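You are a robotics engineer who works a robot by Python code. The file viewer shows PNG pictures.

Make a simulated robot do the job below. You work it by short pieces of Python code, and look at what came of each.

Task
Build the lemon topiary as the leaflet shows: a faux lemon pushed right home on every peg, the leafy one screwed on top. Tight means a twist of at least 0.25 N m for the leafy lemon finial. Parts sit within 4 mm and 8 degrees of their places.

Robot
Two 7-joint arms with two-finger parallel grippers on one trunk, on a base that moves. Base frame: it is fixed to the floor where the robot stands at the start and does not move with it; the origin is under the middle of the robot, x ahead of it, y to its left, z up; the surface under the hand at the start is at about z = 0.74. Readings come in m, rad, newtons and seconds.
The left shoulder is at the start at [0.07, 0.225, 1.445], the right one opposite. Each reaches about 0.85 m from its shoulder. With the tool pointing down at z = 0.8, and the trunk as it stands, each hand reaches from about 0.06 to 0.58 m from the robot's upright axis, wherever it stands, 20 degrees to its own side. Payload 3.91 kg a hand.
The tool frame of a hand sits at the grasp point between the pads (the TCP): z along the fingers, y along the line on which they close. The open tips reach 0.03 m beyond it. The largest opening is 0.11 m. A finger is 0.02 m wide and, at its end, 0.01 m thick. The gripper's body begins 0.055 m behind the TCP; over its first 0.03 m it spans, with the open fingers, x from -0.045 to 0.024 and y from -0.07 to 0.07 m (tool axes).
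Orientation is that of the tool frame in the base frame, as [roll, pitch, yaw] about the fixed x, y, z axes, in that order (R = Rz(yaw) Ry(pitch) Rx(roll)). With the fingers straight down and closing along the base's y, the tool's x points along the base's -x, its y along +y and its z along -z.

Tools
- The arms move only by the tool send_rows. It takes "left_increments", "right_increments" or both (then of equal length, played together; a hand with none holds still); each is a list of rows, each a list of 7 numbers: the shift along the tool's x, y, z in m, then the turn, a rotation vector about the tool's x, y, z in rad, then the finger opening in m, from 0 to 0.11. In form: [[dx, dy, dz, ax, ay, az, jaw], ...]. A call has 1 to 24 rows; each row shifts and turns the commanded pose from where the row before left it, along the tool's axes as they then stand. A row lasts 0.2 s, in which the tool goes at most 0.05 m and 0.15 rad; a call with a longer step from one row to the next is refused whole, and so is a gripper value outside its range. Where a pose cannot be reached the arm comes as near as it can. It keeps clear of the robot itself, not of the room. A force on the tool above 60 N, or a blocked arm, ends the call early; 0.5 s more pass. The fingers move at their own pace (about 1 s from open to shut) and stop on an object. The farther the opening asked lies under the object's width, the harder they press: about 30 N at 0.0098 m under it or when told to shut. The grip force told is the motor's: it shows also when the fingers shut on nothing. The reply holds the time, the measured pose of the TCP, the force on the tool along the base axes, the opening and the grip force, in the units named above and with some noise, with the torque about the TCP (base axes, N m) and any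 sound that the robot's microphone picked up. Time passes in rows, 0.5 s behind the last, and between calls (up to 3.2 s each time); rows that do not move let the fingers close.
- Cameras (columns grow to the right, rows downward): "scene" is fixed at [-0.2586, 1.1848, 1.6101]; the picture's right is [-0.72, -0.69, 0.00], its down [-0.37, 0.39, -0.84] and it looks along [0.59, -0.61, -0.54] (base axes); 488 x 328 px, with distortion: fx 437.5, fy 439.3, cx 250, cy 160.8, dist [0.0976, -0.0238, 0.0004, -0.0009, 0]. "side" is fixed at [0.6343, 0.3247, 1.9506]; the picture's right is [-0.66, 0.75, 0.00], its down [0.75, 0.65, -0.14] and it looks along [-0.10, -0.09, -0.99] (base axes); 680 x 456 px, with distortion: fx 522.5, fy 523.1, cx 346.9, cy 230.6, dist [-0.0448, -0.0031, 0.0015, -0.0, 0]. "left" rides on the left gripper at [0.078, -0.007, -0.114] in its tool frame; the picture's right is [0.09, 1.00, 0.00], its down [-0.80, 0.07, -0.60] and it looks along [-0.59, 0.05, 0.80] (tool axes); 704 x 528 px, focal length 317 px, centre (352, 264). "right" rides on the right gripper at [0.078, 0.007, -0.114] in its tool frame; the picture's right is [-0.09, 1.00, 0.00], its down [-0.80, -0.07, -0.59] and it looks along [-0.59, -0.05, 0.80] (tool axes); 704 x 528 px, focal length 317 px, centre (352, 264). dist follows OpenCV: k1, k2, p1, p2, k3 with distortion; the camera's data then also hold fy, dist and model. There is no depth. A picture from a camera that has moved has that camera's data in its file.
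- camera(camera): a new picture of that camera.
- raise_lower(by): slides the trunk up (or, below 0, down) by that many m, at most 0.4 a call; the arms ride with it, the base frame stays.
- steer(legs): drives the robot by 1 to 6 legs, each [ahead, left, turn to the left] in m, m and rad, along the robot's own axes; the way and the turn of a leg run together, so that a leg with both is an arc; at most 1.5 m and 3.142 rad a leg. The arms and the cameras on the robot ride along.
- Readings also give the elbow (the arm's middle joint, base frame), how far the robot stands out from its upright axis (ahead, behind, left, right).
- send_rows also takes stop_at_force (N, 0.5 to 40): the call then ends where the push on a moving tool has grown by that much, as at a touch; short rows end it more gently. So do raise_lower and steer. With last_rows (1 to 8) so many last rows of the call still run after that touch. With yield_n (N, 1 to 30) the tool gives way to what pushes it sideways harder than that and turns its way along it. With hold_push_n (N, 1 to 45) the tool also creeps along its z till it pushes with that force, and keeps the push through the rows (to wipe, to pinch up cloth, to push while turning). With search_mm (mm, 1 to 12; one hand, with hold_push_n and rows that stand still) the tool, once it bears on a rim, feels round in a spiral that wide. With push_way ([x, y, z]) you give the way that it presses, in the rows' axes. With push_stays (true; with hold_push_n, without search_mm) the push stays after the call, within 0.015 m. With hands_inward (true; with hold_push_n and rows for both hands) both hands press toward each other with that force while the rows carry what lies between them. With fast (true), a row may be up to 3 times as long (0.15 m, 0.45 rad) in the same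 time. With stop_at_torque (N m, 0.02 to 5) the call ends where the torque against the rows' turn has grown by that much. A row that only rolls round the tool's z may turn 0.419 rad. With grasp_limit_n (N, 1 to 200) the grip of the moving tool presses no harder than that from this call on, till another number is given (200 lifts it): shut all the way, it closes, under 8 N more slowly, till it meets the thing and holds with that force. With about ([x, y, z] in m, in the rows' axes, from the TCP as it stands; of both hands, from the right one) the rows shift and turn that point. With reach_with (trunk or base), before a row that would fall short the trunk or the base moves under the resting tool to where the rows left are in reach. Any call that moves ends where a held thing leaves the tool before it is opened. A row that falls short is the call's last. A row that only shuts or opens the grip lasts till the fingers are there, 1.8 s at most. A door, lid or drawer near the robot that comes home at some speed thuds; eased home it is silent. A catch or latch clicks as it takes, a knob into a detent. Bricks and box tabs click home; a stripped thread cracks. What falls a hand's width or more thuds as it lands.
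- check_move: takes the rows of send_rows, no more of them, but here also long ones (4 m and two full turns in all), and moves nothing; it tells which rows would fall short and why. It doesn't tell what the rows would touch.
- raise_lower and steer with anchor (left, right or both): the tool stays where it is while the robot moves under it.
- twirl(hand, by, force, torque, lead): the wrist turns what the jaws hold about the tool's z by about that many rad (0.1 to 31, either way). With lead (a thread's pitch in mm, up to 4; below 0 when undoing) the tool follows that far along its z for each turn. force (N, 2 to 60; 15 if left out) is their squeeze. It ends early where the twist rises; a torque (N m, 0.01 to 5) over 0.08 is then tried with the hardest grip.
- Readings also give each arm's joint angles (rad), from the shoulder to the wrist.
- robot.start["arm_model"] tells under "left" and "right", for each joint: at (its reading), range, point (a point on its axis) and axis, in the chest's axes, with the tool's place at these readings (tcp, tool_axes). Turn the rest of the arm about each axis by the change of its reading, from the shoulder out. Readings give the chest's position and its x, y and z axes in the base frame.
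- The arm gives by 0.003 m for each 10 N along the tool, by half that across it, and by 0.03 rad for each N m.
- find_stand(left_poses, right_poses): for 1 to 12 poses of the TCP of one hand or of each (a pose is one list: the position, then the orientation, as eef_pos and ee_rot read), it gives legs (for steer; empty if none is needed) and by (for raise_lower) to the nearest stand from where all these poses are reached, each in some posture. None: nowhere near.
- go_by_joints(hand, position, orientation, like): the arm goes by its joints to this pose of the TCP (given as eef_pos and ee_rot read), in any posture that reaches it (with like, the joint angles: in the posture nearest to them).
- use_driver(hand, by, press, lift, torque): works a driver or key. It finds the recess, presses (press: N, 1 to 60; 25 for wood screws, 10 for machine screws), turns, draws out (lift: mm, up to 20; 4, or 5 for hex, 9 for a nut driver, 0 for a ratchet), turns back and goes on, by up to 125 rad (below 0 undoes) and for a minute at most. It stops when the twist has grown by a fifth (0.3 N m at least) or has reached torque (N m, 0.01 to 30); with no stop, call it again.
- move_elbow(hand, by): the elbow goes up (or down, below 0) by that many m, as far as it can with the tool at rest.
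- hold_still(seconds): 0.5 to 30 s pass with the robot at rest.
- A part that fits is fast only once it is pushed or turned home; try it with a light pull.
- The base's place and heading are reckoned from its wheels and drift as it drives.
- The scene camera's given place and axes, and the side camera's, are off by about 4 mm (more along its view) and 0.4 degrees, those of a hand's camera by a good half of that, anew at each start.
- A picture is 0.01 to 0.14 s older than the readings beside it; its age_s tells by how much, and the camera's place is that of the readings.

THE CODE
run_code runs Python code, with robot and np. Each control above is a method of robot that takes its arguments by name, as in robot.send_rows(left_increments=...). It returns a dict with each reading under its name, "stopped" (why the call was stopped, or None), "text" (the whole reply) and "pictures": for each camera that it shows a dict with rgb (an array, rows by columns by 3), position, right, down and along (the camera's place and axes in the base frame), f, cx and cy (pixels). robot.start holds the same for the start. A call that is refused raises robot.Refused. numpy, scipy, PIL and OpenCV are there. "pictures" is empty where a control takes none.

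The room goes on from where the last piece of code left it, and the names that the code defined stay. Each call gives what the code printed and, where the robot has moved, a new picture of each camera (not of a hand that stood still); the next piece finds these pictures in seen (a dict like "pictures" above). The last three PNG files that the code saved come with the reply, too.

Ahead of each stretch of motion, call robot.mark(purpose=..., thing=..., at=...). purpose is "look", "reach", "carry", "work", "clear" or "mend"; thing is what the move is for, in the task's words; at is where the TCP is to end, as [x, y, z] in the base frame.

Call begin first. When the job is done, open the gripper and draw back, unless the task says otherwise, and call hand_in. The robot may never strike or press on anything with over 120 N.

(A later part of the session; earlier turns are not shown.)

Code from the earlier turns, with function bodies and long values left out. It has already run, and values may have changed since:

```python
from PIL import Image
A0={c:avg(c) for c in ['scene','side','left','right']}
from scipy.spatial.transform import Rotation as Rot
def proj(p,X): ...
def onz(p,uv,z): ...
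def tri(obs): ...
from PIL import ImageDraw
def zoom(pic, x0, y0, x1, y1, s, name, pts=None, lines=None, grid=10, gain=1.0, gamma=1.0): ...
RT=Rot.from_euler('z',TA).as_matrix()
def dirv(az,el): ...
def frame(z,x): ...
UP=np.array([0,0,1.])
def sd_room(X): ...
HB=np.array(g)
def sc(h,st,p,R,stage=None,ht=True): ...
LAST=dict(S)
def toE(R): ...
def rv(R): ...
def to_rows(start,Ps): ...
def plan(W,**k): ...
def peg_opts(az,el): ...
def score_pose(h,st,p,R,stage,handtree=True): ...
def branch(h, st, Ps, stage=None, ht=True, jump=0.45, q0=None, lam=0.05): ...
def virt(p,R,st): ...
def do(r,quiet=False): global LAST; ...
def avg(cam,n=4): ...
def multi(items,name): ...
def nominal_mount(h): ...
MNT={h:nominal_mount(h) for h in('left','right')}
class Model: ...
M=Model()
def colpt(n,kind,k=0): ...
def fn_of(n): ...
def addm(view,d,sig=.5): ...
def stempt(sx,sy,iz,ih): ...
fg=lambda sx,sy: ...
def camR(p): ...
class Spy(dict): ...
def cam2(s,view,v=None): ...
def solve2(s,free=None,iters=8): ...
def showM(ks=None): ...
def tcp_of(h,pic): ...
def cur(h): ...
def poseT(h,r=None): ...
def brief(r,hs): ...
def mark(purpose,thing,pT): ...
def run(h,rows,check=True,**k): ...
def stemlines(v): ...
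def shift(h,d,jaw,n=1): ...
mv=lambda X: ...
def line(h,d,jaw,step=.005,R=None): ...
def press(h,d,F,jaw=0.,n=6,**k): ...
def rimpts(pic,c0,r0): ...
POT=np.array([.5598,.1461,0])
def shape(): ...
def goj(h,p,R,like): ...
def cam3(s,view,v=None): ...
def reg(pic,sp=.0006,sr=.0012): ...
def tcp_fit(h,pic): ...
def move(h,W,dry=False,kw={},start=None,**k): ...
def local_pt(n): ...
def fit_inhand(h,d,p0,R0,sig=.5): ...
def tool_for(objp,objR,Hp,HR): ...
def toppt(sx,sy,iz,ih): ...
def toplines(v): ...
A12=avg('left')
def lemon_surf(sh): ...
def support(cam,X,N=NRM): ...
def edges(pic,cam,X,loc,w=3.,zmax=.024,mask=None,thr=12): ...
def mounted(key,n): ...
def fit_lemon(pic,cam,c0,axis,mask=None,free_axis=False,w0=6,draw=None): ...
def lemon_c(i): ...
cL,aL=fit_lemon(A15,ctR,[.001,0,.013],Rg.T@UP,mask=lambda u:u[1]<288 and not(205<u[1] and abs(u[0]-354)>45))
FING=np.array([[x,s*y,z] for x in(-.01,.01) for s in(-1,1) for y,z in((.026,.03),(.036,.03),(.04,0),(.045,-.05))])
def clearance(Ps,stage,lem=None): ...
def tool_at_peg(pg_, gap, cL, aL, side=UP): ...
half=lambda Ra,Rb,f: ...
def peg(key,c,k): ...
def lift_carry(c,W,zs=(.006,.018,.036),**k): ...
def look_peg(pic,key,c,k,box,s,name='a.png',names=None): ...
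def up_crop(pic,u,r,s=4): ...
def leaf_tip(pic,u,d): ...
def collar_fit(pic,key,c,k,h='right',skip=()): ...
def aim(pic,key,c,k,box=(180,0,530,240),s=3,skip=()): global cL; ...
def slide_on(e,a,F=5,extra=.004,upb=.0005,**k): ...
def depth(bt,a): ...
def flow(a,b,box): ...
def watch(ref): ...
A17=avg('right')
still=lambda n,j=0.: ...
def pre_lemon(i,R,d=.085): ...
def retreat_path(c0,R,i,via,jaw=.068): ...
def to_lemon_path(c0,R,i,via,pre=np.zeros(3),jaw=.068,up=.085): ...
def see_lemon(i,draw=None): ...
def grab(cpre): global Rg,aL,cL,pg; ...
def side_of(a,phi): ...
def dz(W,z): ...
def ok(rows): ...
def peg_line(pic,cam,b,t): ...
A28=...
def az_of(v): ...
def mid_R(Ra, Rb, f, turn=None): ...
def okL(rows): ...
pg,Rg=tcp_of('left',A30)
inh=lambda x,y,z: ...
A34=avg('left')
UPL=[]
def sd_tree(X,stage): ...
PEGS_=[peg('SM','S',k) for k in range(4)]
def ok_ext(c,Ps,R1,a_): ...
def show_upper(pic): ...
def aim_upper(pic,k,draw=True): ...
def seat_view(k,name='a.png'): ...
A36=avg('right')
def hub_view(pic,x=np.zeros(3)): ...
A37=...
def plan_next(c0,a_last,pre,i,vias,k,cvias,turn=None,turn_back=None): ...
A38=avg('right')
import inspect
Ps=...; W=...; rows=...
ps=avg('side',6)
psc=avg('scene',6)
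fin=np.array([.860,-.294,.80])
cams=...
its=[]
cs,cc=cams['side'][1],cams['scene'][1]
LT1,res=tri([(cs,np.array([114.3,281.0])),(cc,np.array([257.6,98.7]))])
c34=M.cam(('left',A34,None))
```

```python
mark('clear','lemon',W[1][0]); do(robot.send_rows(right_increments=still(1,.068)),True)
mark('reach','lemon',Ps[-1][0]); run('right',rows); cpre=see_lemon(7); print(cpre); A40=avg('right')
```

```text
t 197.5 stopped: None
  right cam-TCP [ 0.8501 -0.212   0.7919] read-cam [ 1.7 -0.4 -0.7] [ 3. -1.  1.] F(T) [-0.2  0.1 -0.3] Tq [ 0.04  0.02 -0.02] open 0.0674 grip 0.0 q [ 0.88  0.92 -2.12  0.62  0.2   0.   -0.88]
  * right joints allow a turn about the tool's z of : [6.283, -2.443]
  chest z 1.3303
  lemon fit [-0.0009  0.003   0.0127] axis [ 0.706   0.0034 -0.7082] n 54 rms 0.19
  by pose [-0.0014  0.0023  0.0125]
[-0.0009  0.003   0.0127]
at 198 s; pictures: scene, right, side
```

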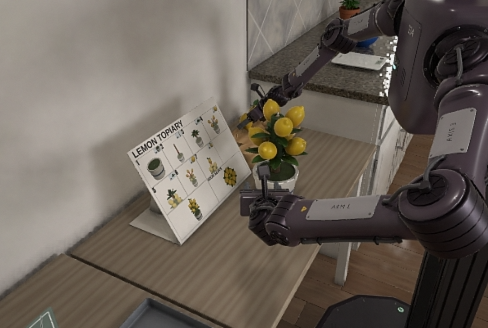

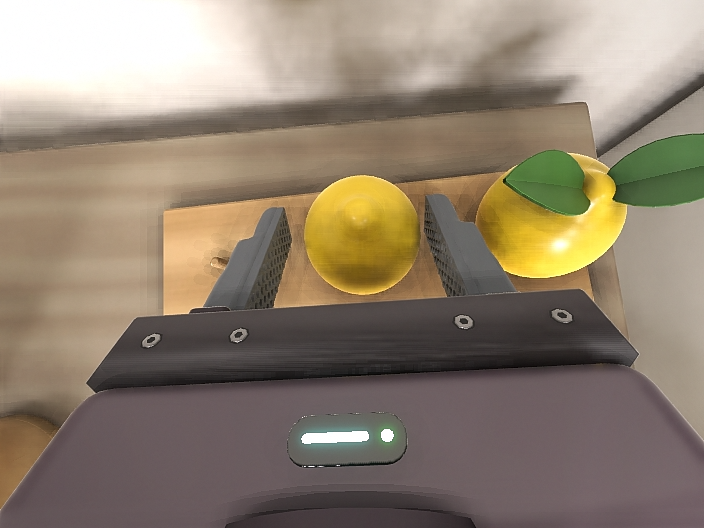

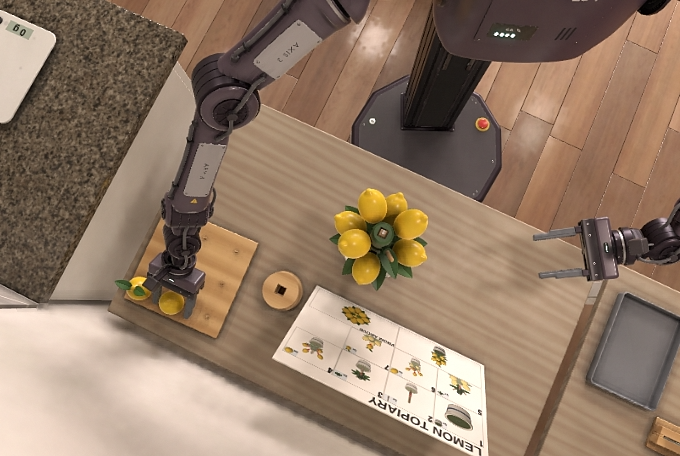

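```python
grab(cpre)
pk=PEGS_[0]; p1,R1=tool_at_peg(pk,.018,cL,aL)
W=[(pg+[-.02,.022,.09],Rg,0.,.035)]+[(np.array(v[0]),mid_R(Rg,R1,v[1]),0.,.08) for v in [([.73,0.0,1.06],.55),([.665,.15,1.11],.92)]]+[(p1+pk[2]*.035,R1,0.,.03),(p1,R1,0.)]
rows,Ps=lift_carry((pg,Rg),W,zs=(.007,.022),w=.145); print(len(rows),clearance(Ps,2,cL),ok_ext((pg,Rg),Ps,R1,pk[2]))
for p,R,j in Ps: print(np.round(p,3),np.round(R[:,2],2))
```

```text
t 198.7 stopped: None
  right cam-TCP [ 0.8505 -0.2135  0.7902] read-cam [ 2.2 -1.3  1.2] [-2. -0. -0.] F(T) [-0.6 -0.6  0.2] Tq [-0.01  0.01 -0.05] open 0.0516 grip 30.3 q [ 0.88  0.92 -2.11  0.6   0.19  0.02 -0.87]
  * right joints allow a turn about the tool's z of : [6.283, -2.443]
  chest z 1.3303
  lemon fit [-0.0006  0.0001  0.0123] axis [ 0.7038 -0.0017 -0.7104] n 29 rms 0.23
18 [ 10  25  43  74  88 104 111  96  79  75  57  54  45  36  42  47  29  12] OK
[ 0.85  -0.213  0.797] [ 0.7   0.   -0.71]
[ 0.85  -0.213  0.812] [ 0.7   0.   -0.71]
[ 0.845 -0.208  0.83 ] [ 0.7   0.   -0.71]
[ 0.834 -0.195  0.866] [ 0.7   0.   -0.71]
[ 0.82  -0.172  0.899] [ 0.67  0.01 -0.74]
[ 0.805 -0.142  0.926] [ 0.63  0.03 -0.78]
[ 0.789 -0.113  0.954] [ 0.58  0.04 -0.81]
[ 0.774 -0.083  0.982] [ 0.53  0.04 -0.85]
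[ 0.758 -0.054  1.009] [ 0.48  0.04 -0.88]
[ 0.743 -0.023  1.035] [ 0.42  0.04 -0.91]
[0.727 0.01  1.057] [ 0.36  0.05 -0.93]
[0.71  0.046 1.074] [ 0.3   0.05 -0.95]
[0.694 0.084 1.088] [ 0.23  0.06 -0.97]
[0.677 0.122 1.1  ] [ 0.16  0.06 -0.98]
[0.66  0.161 1.106] [ 0.11  0.06 -0.99]
[0.643 0.2   1.102] [ 0.07  0.06 -1.  ]
[0.626 0.212 1.084] [ 0.06  0.06 -1.  ]
[0.618 0.204 1.072] [ 0.06  0.06 -1.  ]
at 199 s; pictures: scene, right, side
```

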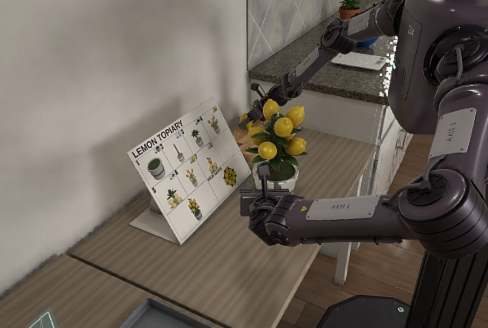

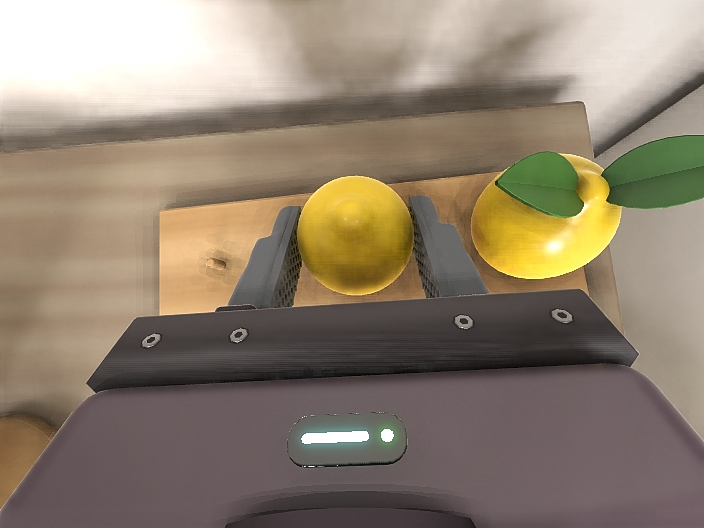

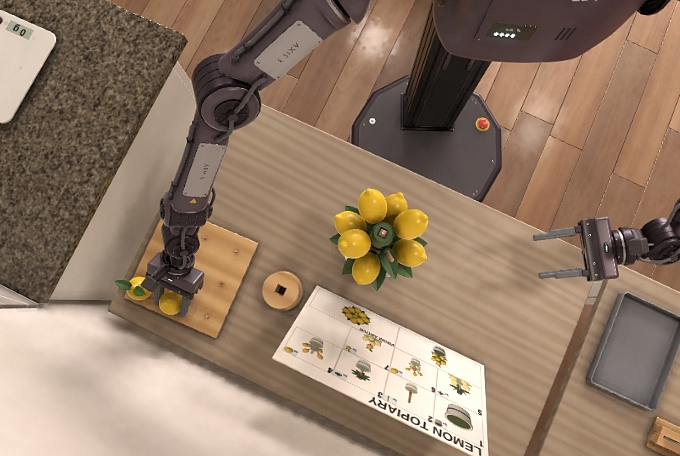

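```python
rows,Ps=lift_carry((pg,Rg),W,zs=(.008,.025),w=.145)
mark('carry','lemon',p1); run('right',rows)
pic=avg('right'); A41=pic; e,a,bt=aim_upper(pic,0,draw=False); hub_view(pic,bt[0]-pk[0])
```

```text
t 203.5 stopped: None
  right cam-TCP [0.6178 0.2033 1.0711] read-cam [ 0.3 -0.  -1.2] [ 1. -0.  0.] F(T) [ 0.  -0.3  0.2] Tq [0.02 0.02 0.  ] open 0.0516 grip 29.8 q [ 1.94  0.7  -2.03  1.87 -1.22  0.13 -0.8 ]
  * right joints allow a turn about the tool's z of : [3.84, -2.269]
  chest z 1.3316
  lemon fit [-0.0006  0.      0.0123] axis [ 0.7038 -0.0017 -0.7104] n 16 rms 0.09
  leaves 2 shift [ 0.2 -0.6 -0. ] | bottom - tip: along 17.1 lat -0.0 up 0.1 mm
at 204 s; pictures: scene, right, side, a.png
```

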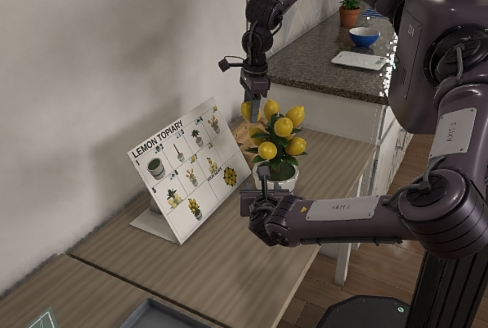

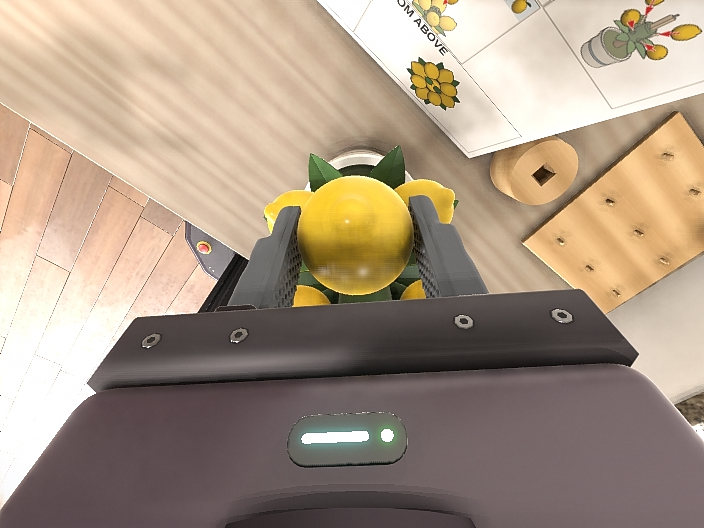

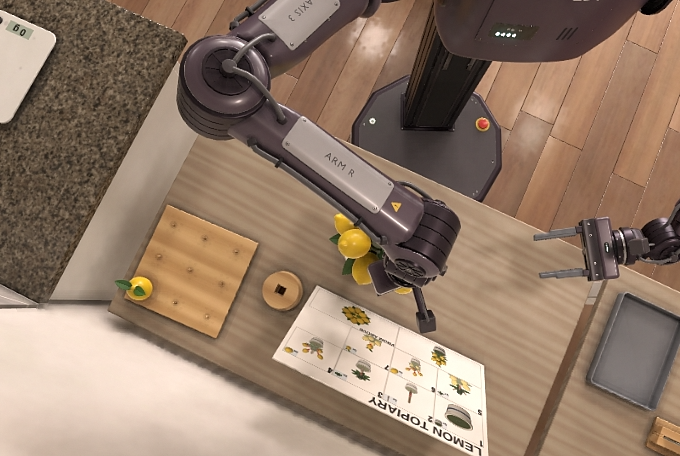

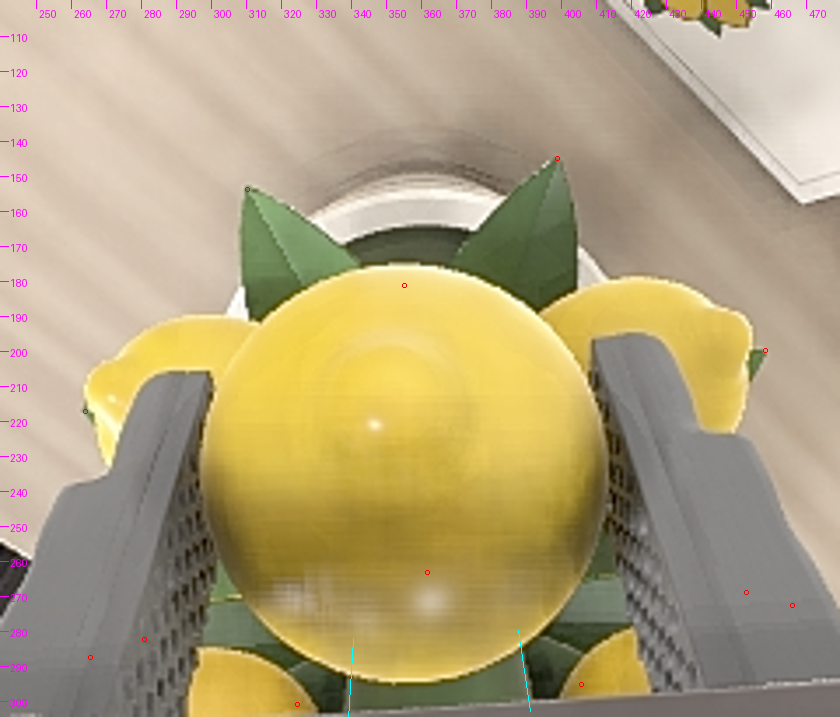

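```python
mark('work','lemon',p1-pk[2]*.048); r=slide_on(e,a,F=12,extra=.003,upb=-.0004); depth(bt,a)
pic=avg('right'); A42=pic; hub_view(pic,bt[0]-pk[0])
```

```text
t 206.5 stopped: None
  right cam-TCP [0.5951 0.1819 1.0372] read-cam [ 2.2  0.  -1.3] [-0. -2.  1.] F(T) [2.7 1.6 5.7] Tq [-0.01 -0.01  0.01] open 0.0516 grip 29.8 q [ 1.88  0.78 -2.06  1.97 -1.18  0.03 -0.79]
  * right joints allow a turn about the tool's z of : [3.84, -2.269]
  chest z 1.3318
  bottom - boss: along 1.1 lat 0.8 up 2.1 mm
at 206 s; pictures: scene, right, side, a.png
```

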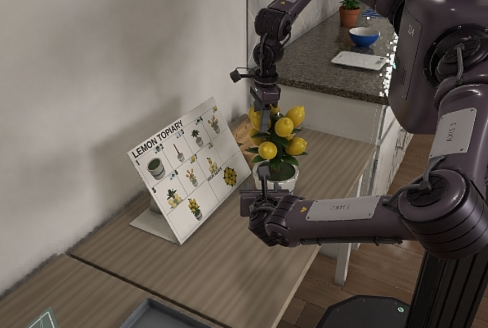

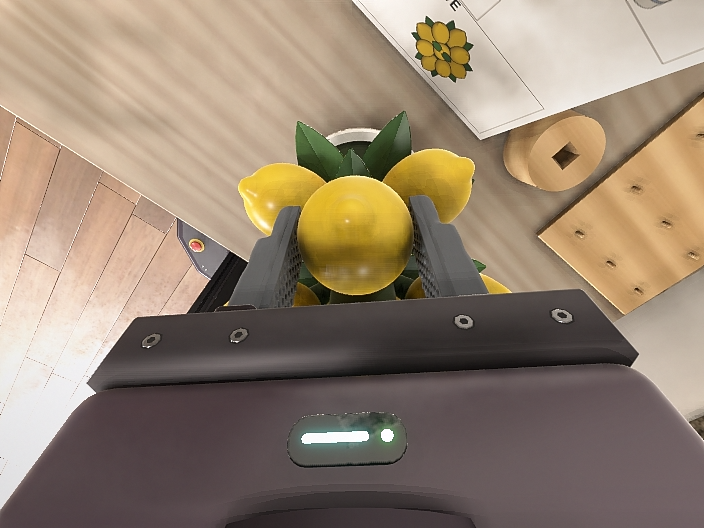

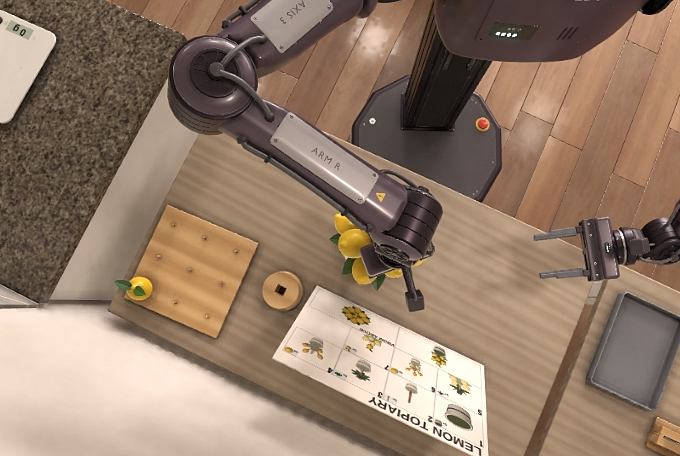

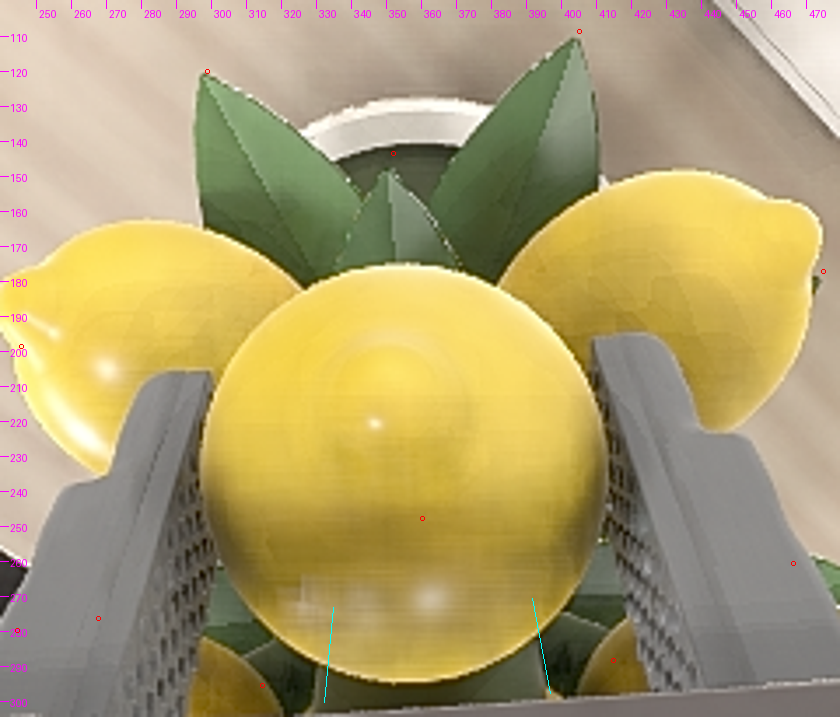

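```python
UPL.append(0); c0=cur('right'); a_last=a
print(HB.shape,HB.min(0),HB.max(0),FING)
```

```text
(57, 3) [-0.045 -0.07  -0.148] [ 0.11   0.07  -0.055] [[-0.01  -0.026  0.03 ]
 [-0.01  -0.036  0.03 ]
 [-0.01  -0.04   0.   ]
 [-0.01  -0.045 -0.05 ]
 [-0.01   0.026  0.03 ]
 [-0.01   0.036  0.03 ]
 [-0.01   0.04   0.   ]
 [-0.01   0.045 -0.05 ]
 [ 0.01  -0.026  0.03 ]
 [ 0.01  -0.036  0.03 ]
 [ 0.01  -0.04   0.   ]
 [ 0.01  -0.045 -0.05 ]
 [ 0.01   0.026  0.03 ]
 [ 0.01   0.036  0.03 ]
 [ 0.01   0.04   0.   ]
 [ 0.01   0.045 -0.05 ]]
at 206 s; pictures: none, as the robot has not moved
```

```python
ims=[]
for i in range(1,43):
    P=globals().get('A%d'%i)
    if P is None: continue
    if 'rgb' not in P:
        P=P.get('right') or P.get('left') or list(P.values())[0]
    im=Image.fromarray(P['rgb'].astype(np.uint8)).resize((235,176)); ImageDraw.Draw(im).text((3,3),str(i),fill=(255,0,0)); ims.append(im)
o=Image.new('RGB',(235*7,176*6))
for k,im in enumerate(ims): o.paste(im,(235*(k%7),176*(k//7)))
o.save('a.png')
```

```text
at 206 s; pictures: a.png
```

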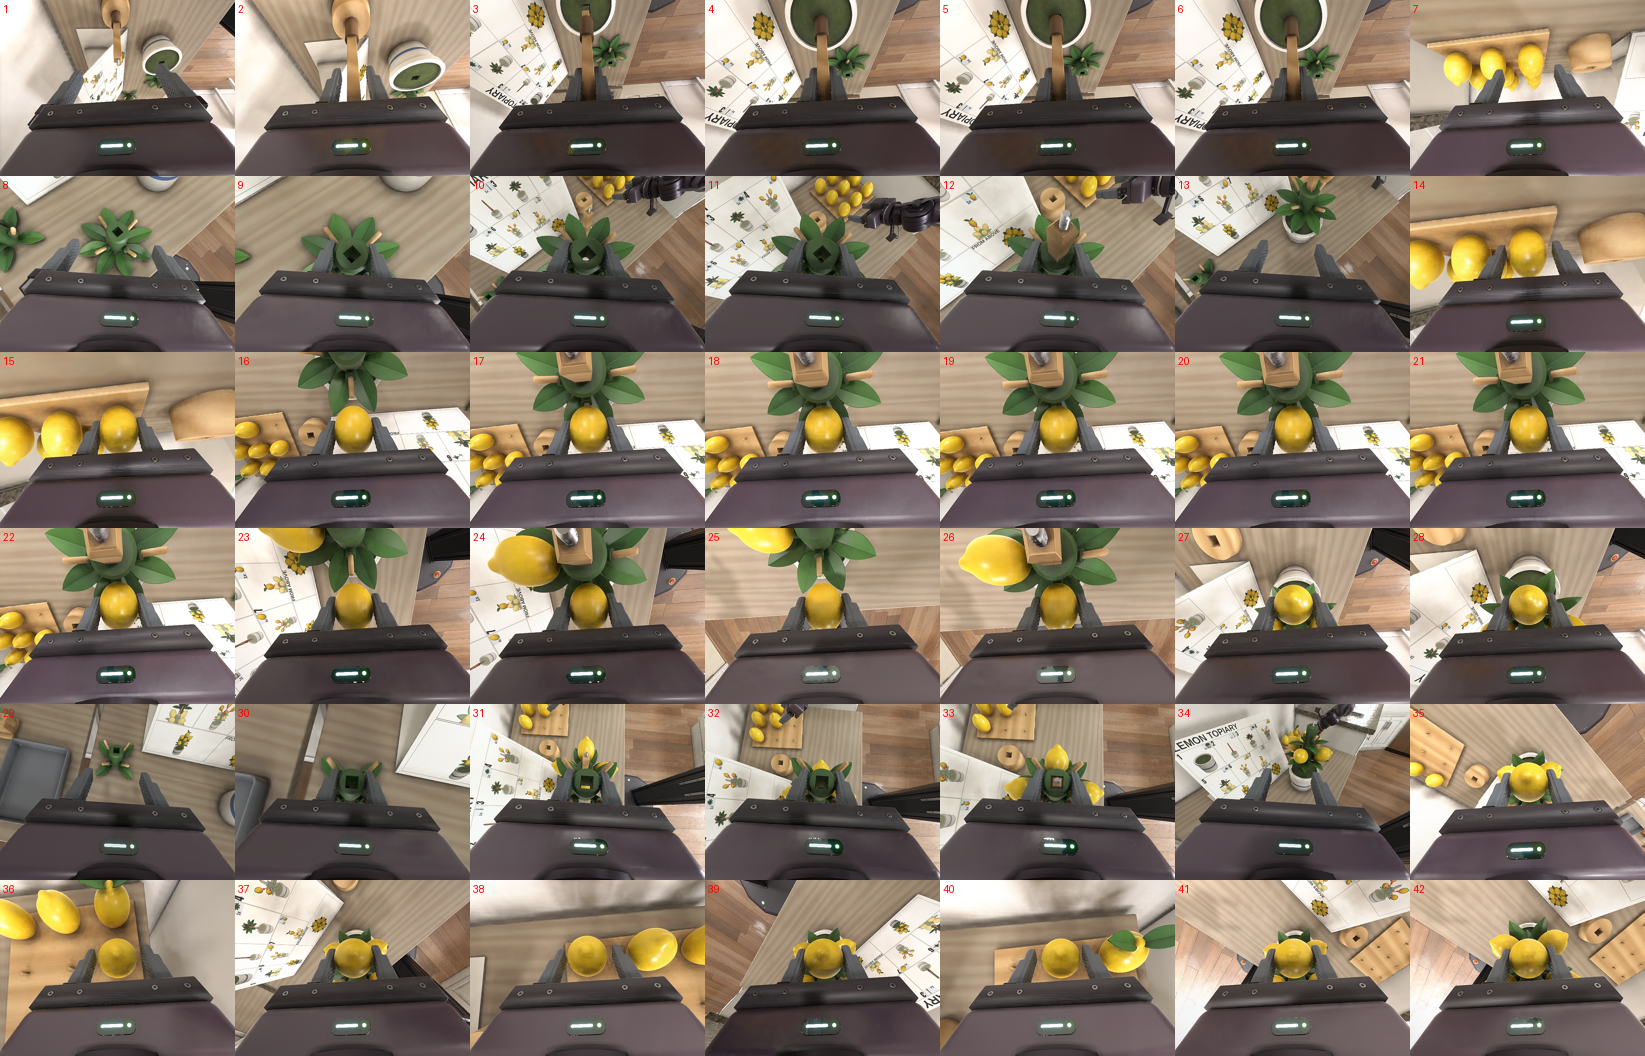

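```python
multi([(A12,330,80,430,200,6,dict(gamma=.9)),(A17,250,0,380,120,6,dict(gamma=.9))],'a.png')
multi([(A28,0,100,220,330,4,{}),(A37,0,0,260,250,3.5,{})],'b.png')
cam40=M.cam(('right',A40,None))
cF,_=fit_lemon(A40,cam40,lemon_c(6),UP,mask=lambda u:u[1]>212 or (u[0]<500),draw=(460,120,704,290,5,'c.png'))
cF7,_=fit_lemon(A40,cam40,lemon_c(7),UP,mask=lambda u:u[1]<288)
```

```text
lemon fit [ 0.8613 -0.2952  0.7824] axis [0. 0. 1.] n 28 rms 0.24
  lemon fit [ 0.8587 -0.215   0.7821] axis [0. 0. 1.] n 52 rms 0.15
at 206 s; pictures: a.png, b.png, c.png
```

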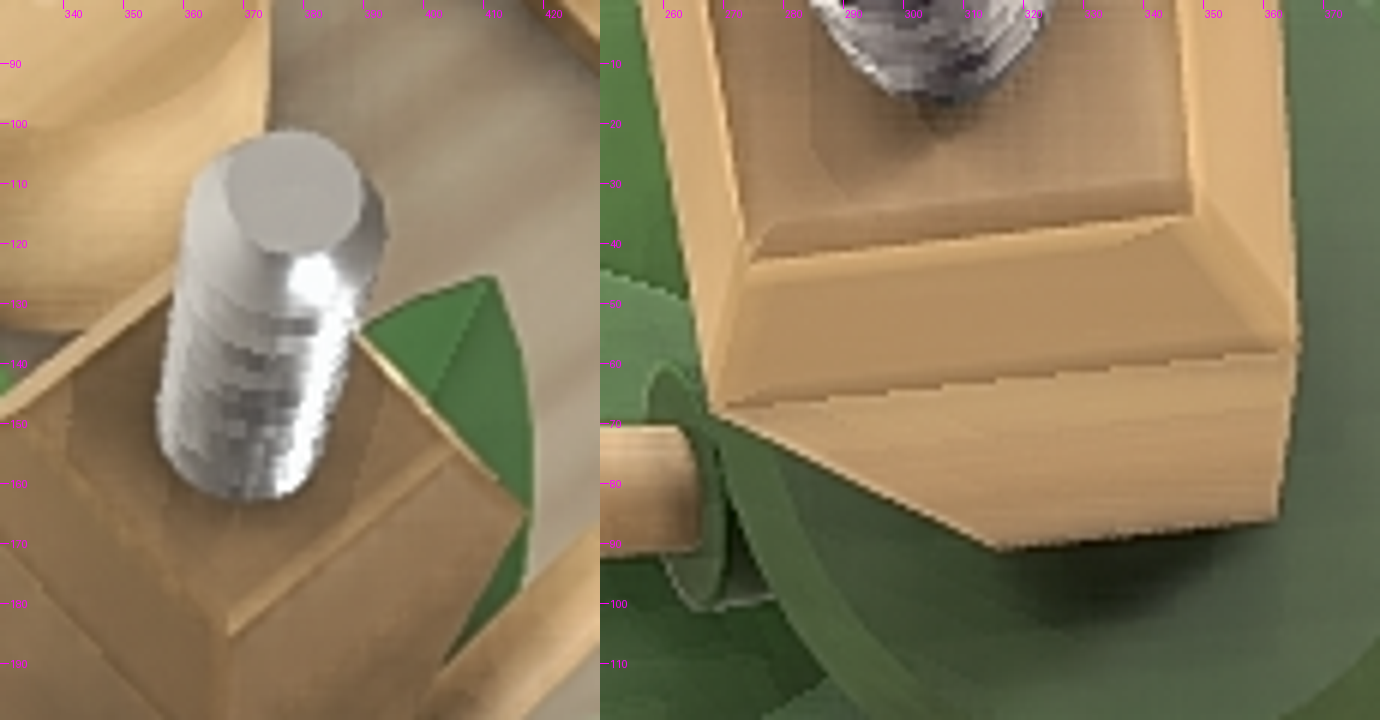

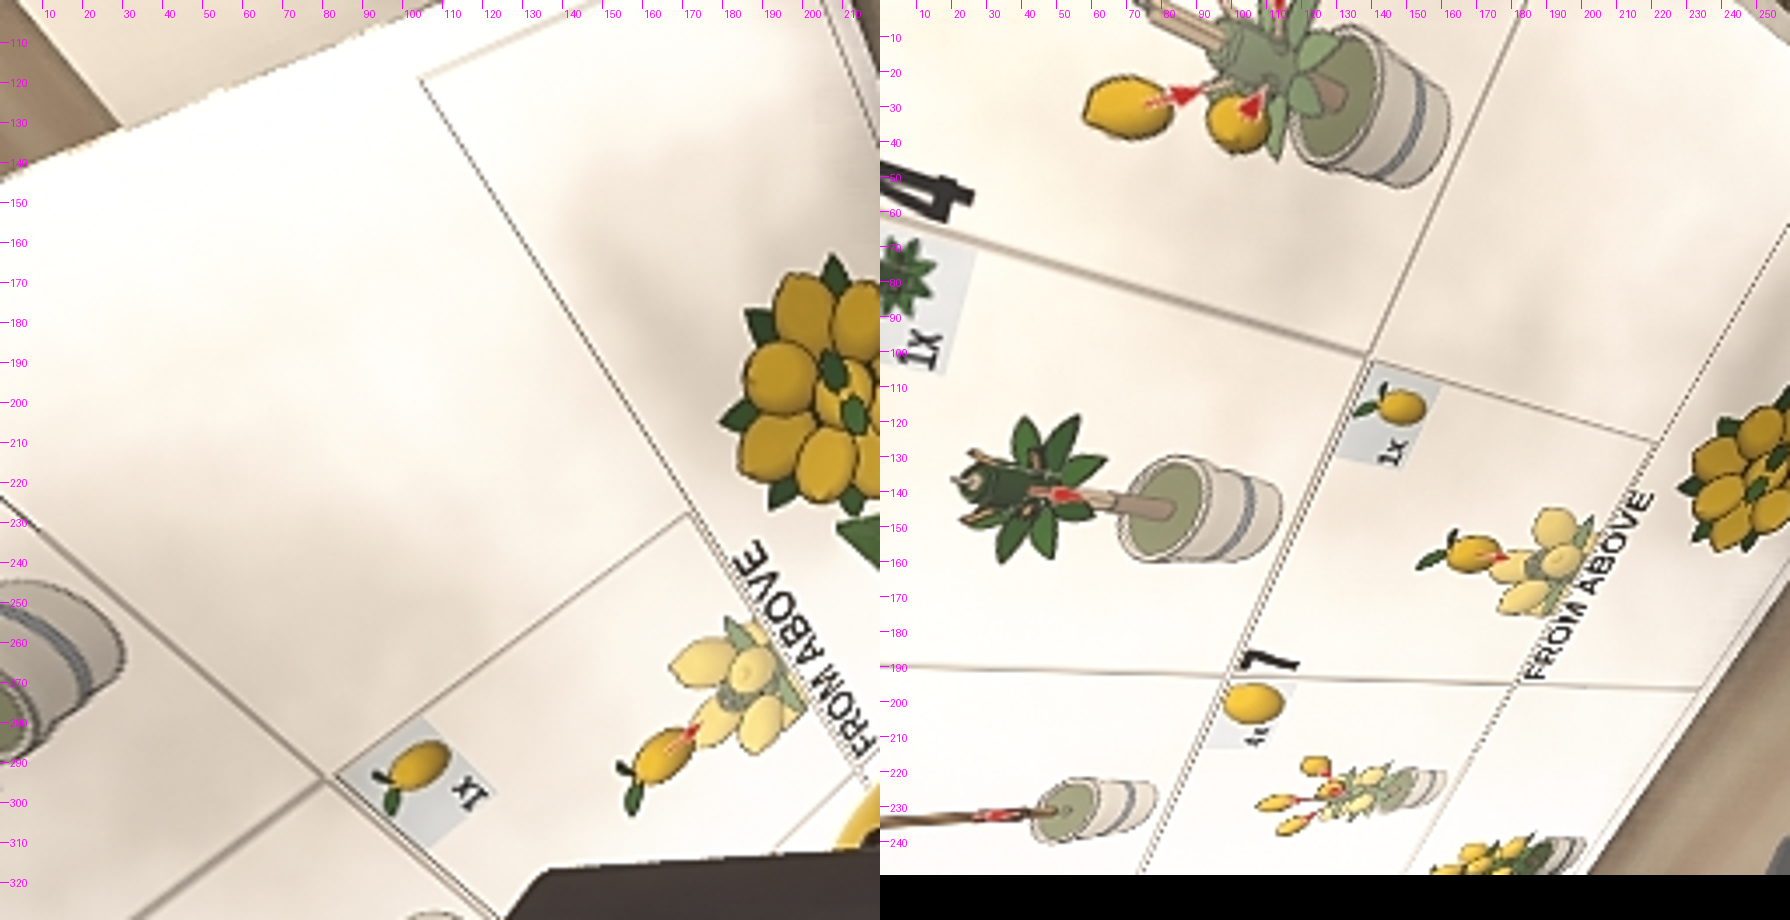

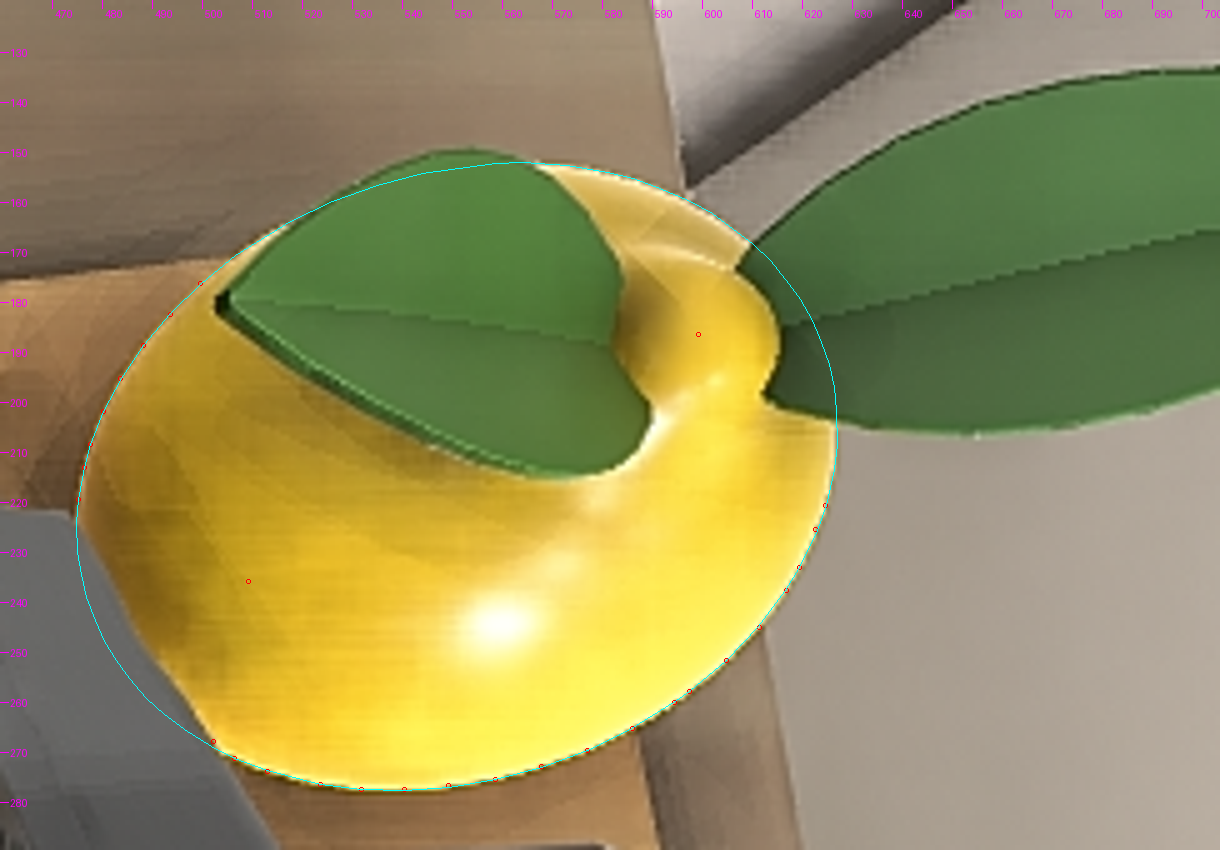

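```python
LT2,res=tri([(cs,np.array([145,294.3])),(cam40,np.array([504,180.]))]); print('near leaf tip',LT2,res)
zoom(A40,400,60,704,200,4,'a.png',gamma=.9,lines=[proj(cam40,[[u,w,.741] for w in(-.2,-.36)]) for u in(.93,.94,.95)])
def RV(az): return frame(-UP,dirv(az,0))
print(RV(90))
cF=np.array([.8608,-.2947,.7822]); GH=.020
pF=cF+UP*GH; pTop=np.r_[POT[:2],1.035+.032+GH]
for st in [(.1075,.1695,23.3),(.15,.15,23.3),(.17,.14,23.3),(.19,.13,23.3),(.19,.15,20),(.17,.10,23.3),(.15,.08,23.3),(.17,.06,23.3),(.15,.05,30),(.19,.08,30),(.13,.03,23.3)]:
    print(st,'pick',[round(float(sc('right',(*st,z),pF,RV(90))),2) for z in(1.15,1.2,1.25,1.29,1.33)],'top',[round(float(sc('right',(*st,z),pTop,RV(45))),2) for z in(1.25,1.29,1.33,1.38,1.44)])
```

```text
near leaf tip [ 0.859  -0.2558  0.839 ] [[-0.3, -0.3], [-3.0, -0.4]]
[[ 0.  1. -0.]
 [ 1. -0. -0.]
 [ 0.  0. -1.]]
(0.1075, 0.1695, 23.3) pick [0.0, 0.0, 0.0, 0.0, 0.0] top [0.25, 0.28, 0.27, 0.27, 0.36]
(0.15, 0.15, 23.3) pick [0.37, 0.18, 0.0, 0.0, 0.0] top [0.26, 0.26, 0.21, 0.33, 0.29]
(0.17, 0.14, 23.3) pick [0.36, 0.44, 0.23, 0.0, 0.0] top [0.24, 0.22, 0.21, 0.29, 0.33]
(0.19, 0.13, 23.3) pick [0.34, 0.44, 0.44, 0.27, 0.0] top [0.21, 0.19, 0.21, 0.26, 0.35]
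(0.19, 0.15, 20) pick [0.35, 0.43, 0.32, 0.03, 0.0] top [0.21, 0.2, 0.21, 0.26, 0.36]
(0.17, 0.1, 23.3) pick [0.33, 0.43, 0.41, 0.18, 0.0] top [0.29, 0.33, 0.33, 0.36, 0.36]
(0.15, 0.08, 23.3) pick [0.35, 0.44, 0.28, 0.0, 0.0] top [0.35, 0.36, 0.36, 0.35, 0.36]
(0.17, 0.06, 23.3) pick [0.36, 0.43, 0.44, 0.35, 0.02] top [0.37, 0.37, 0.36, 0.39, 0.36]
(0.15, 0.05, 30) pick [0.36, 0.43, 0.44, 0.32, 0.0] top [0.25, 0.32, 0.37, 0.36, 0.38]
(0.19, 0.08, 30) pick [0.4, 0.37, 0.44, 0.44, 0.36] top [0.24, 0.22, 0.23, 0.29, 0.33]
(0.13, 0.03, 23.3) pick [0.36, 0.44, 0.22, 0.0, 0.0] top [0.41, 0.39, 0.38, 0.37, 0.39]
at 206 s; pictures: a.png
```

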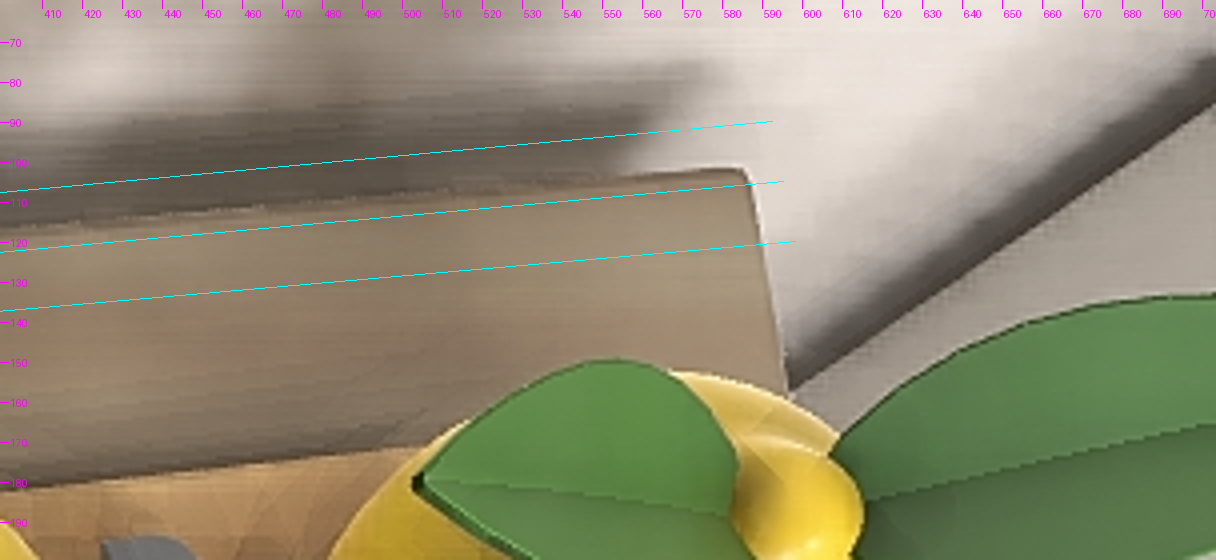

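```python
ST0=(.1075,.1695,23.3)
def to_now(st,p,R):
    # pose in T at stand st -> the same pose relative to the robot at its present stand
    Ra=Rot.from_euler('z',ST0[2]-st[2],degrees=True).as_matrix(); return Ra@(np.array(p)-[st[0],st[1],0])+[ST0[0],ST0[1],0],Ra@R
def from_now(st,p,R):
    Ra=Rot.from_euler('z',st[2]-ST0[2],degrees=True).as_matrix(); return Ra@(np.array(p)-[ST0[0],ST0[1],0])+[st[0],st[1],0],Ra@R
pl,Rl=cur('left')
for st in [(.19,.05,23.3),(.19,.06,27),(.18,.05,30),(.19,.06,30),(.18,.03,27),(.20,.07,25),(.17,.03,33)]:
    lp,lR=from_now(st,pl,Rl); cpos=lp+lR@MNT['left'][0]
    print(st,'pick',[round(float(sc('right',(*st,1.33),pF+UP*d,RV(90))),2) for d in(0,.06,.15)],'top',round(float(sc('right',(*st,1.33),pTop,RV(45))),2),round(float(sc('right',(*st,1.33),pTop+UP*.05,RV(45))),2),'left',np.round(lp,3),clearance([(lp,lR)],2),'cam',np.round(cpos,3),'az',round(az_of(cpos-pTop)))
    seq=[to_now(st,pF+[-.04,.03,.12],RV(90)),to_now(st,pF,RV(90)),to_now(st,pF+UP*.08,RV(90)),to_now(st,pTop+[.1,-.15,.05],RV(130)),to_now(st,pTop+UP*.04,RV(170)),to_now(st,pTop,RV(170))]+[to_now(st,pTop,RV(170-80*k)) for k in(1,2,3,4)]
    print('    ',ok(to_rows(c0,[(c0[0]+UP*.08,c0[1],.07)]+[(p,R,.07) for p,R in seq])))
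```

```text
(0.19, 0.05, 23.3) pick [0.34, 0.44, 0.39] top 0.37 0.4 left [0.541 0.332 0.994] [59] cam [0.501 0.411 1.099] az 102
     OK
(0.19, 0.06, 27) pick [0.38, 0.44, 0.37] top 0.34 0.31 left [0.522 0.364 0.994] [93] cam [0.477 0.441 1.099] az 106
     OK
(0.18, 0.05, 30) pick [0.37, 0.44, 0.38] top 0.35 0.3 left [0.496 0.371 0.994] [110] cam [0.447 0.445 1.099] az 111
     OK
(0.19, 0.06, 30) pick [0.43, 0.44, 0.4] top 0.29 0.27 left [0.506 0.381 0.994] [113] cam [0.457 0.455 1.099] az 108
      row 11 (row 11: joint 5, 7 at its end (1 is at the shoulder); short by 0.001 m and 0.07 rad; another posture of the arm r
(0.18, 0.03, 27) pick [0.38, 0.44, 0.39] top 0.35 0.4 left [0.512 0.334 0.994] [74] cam [0.467 0.411 1.099] az 109
     OK
(0.2, 0.07, 25) pick [0.4, 0.44, 0.39] top 0.31 0.29 left [0.543 0.362 0.994] [85] cam [0.501 0.44  1.099] az 101
      row 11 (row 11: joint 5, 7 at its end (1 is at the shoulder); short by 0.001 m and 0.052 rad; another posture of the arm 
(0.17, 0.03, 33) pick [0.39, 0.44, 0.38] top 0.38 0.27 left [0.469 0.367 0.994] [119] cam [0.416 0.439 1.099] az 116
     OK
at 206 s; pictures: scene, side
```

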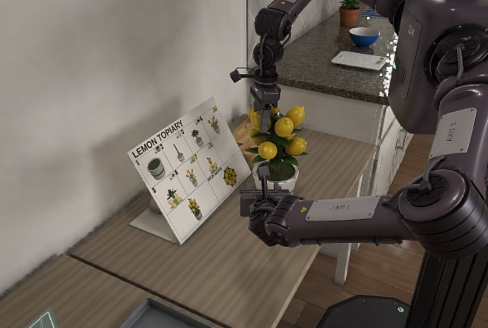

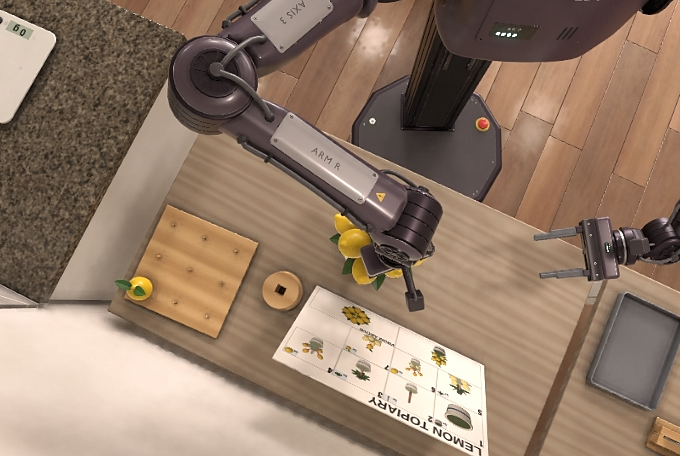

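```python
ST2=(.19,.05,23.3)
pre,Rpre=to_now(ST2,pF+[-.03,.015,.10],RV(90))
s=(c0[0]-a_last*.002,c0[1],.068); out=a_last*[1,1,0]/np.linalg.norm(a_last[:2])
W=[s,(c0[0]-c0[1][:,2]*.07+out*.004,c0[1],.068,.025),(np.array([.665,.11,1.115]),mid_R(c0[1],Rpre,.3),.07,.06),(np.array([.725,-.05,1.03]),mid_R(c0[1],Rpre,.75),.073,.08),(pre,Rpre,.075)]
rows,Ps=plan(W,w=.145); print(len(rows),clearance(Ps,2),ok(rows))
for p,R,j in Ps: print(np.round(p,3),round(az_of(R[:,0])),round(j,3))
d=np.array([ST2[0]-ST0[0],ST2[1]-ST0[1],0])@Rot.from_euler('z',ST0[2],degrees=True).as_matrix(); print('leg',d)
# hands during the drive
print([clearance([from_now(tuple(np.array(ST0)*(1-f)+np.array(ST2)*f),*P)],2)[0] for P in((pre,Rpre),(pl,Rl)) for f in(0,.33,.66,1)])
xy=np.array(LAST['robot x, y, heading']); print(np.r_[xy[:2],0]@RT,np.degrees(xy[2])-17)
```

```text
14 [  0  14  22  33  25  38  62  86 106 127 116 114 117 120] OK
[0.594 0.181 1.054] 45 0.068
[0.594 0.18  1.092] 45 0.068
[0.618 0.156 1.11 ] 49 0.069
[0.647 0.126 1.111] 55 0.07
[0.67  0.092 1.104] 60 0.07
[0.685 0.058 1.087] 65 0.071
[0.698 0.023 1.069] 69 0.072
[ 0.71  -0.011  1.049] 74 0.072
[ 0.721 -0.044  1.026] 78 0.073
[ 0.729 -0.074  0.999] 81 0.073
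[ 0.736 -0.102  0.969] 84 0.074
[ 0.742 -0.129  0.938] 87 0.074
[ 0.746 -0.15   0.914] 89 0.075
[ 0.748 -0.16   0.902] 90 0.075
leg [ 0.0285 -0.1424  0.    ]
[np.int64(120), np.int64(104), np.int64(77), np.int64(49), np.int64(198), np.int64(153), np.int64(107), np.int64(59)]
[0.1076 0.1718 0.    ] 23.336228777209953
at 206 s; pictures: scene, side
```

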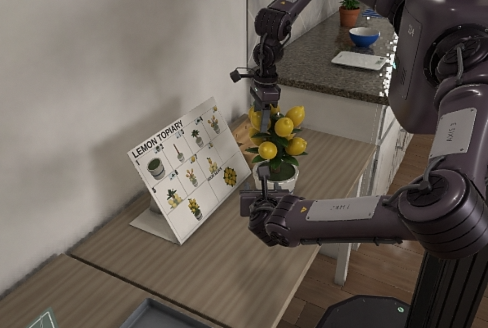

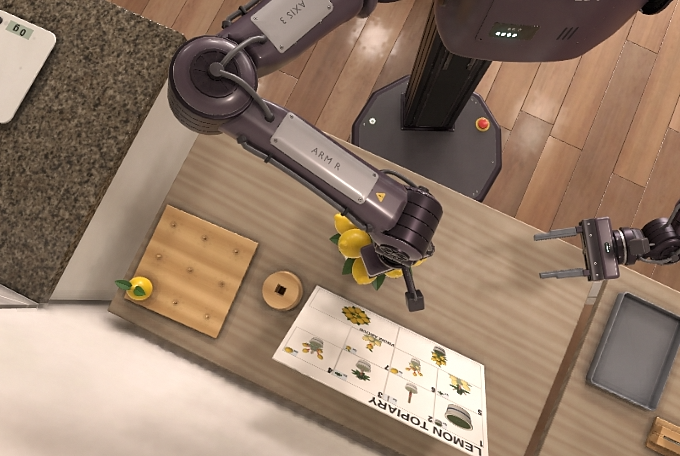

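```python
W=[s,(c0[0]-c0[1][:,2]*.082+out*.004,c0[1],.068,.025),(np.array([.665,.11,1.125]),mid_R(c0[1],Rpre,.3),.07,.06),(np.array([.725,-.05,1.035]),mid_R(c0[1],Rpre,.75),.073,.08),(pre,Rpre,.075)]
rows,Ps=plan(W,w=.145); print(len(rows),clearance(Ps,2),ok(rows))
mark('clear','lemon',W[1][0]); do(robot.send_rows(right_increments=still(1,.068)),True)
mark('reach','leafy lemon finial',pre); run('right',rows)
A43=avg('right'); SIDE1=avg('side',6); SC1=avg('scene',6); L43=avg('left')
zoom(SIDE1,320,175,440,300,7,'a.png')
```

```text
14 [  0  15  33  42  33  41  61  90 107 127 118 115 117 120] OK
t 211.4 stopped: None
  right cam-TCP [ 0.7485 -0.1604  0.8992] read-cam [ 2.1 -0.9 -1.2] [ 3. -2.  4.] F(T) [ 0.  -0.2 -0.2] Tq [-0.03  0.01 -0.01] open 0.074 grip 0.0 q [ 1.53  1.1  -2.2   1.07 -0.96  0.28 -2.68]
  * right joints allow a turn about the tool's z of : [6.109, -0.349]
  chest z 1.3315
at 211 s; pictures: scene, right, side, a.png
```

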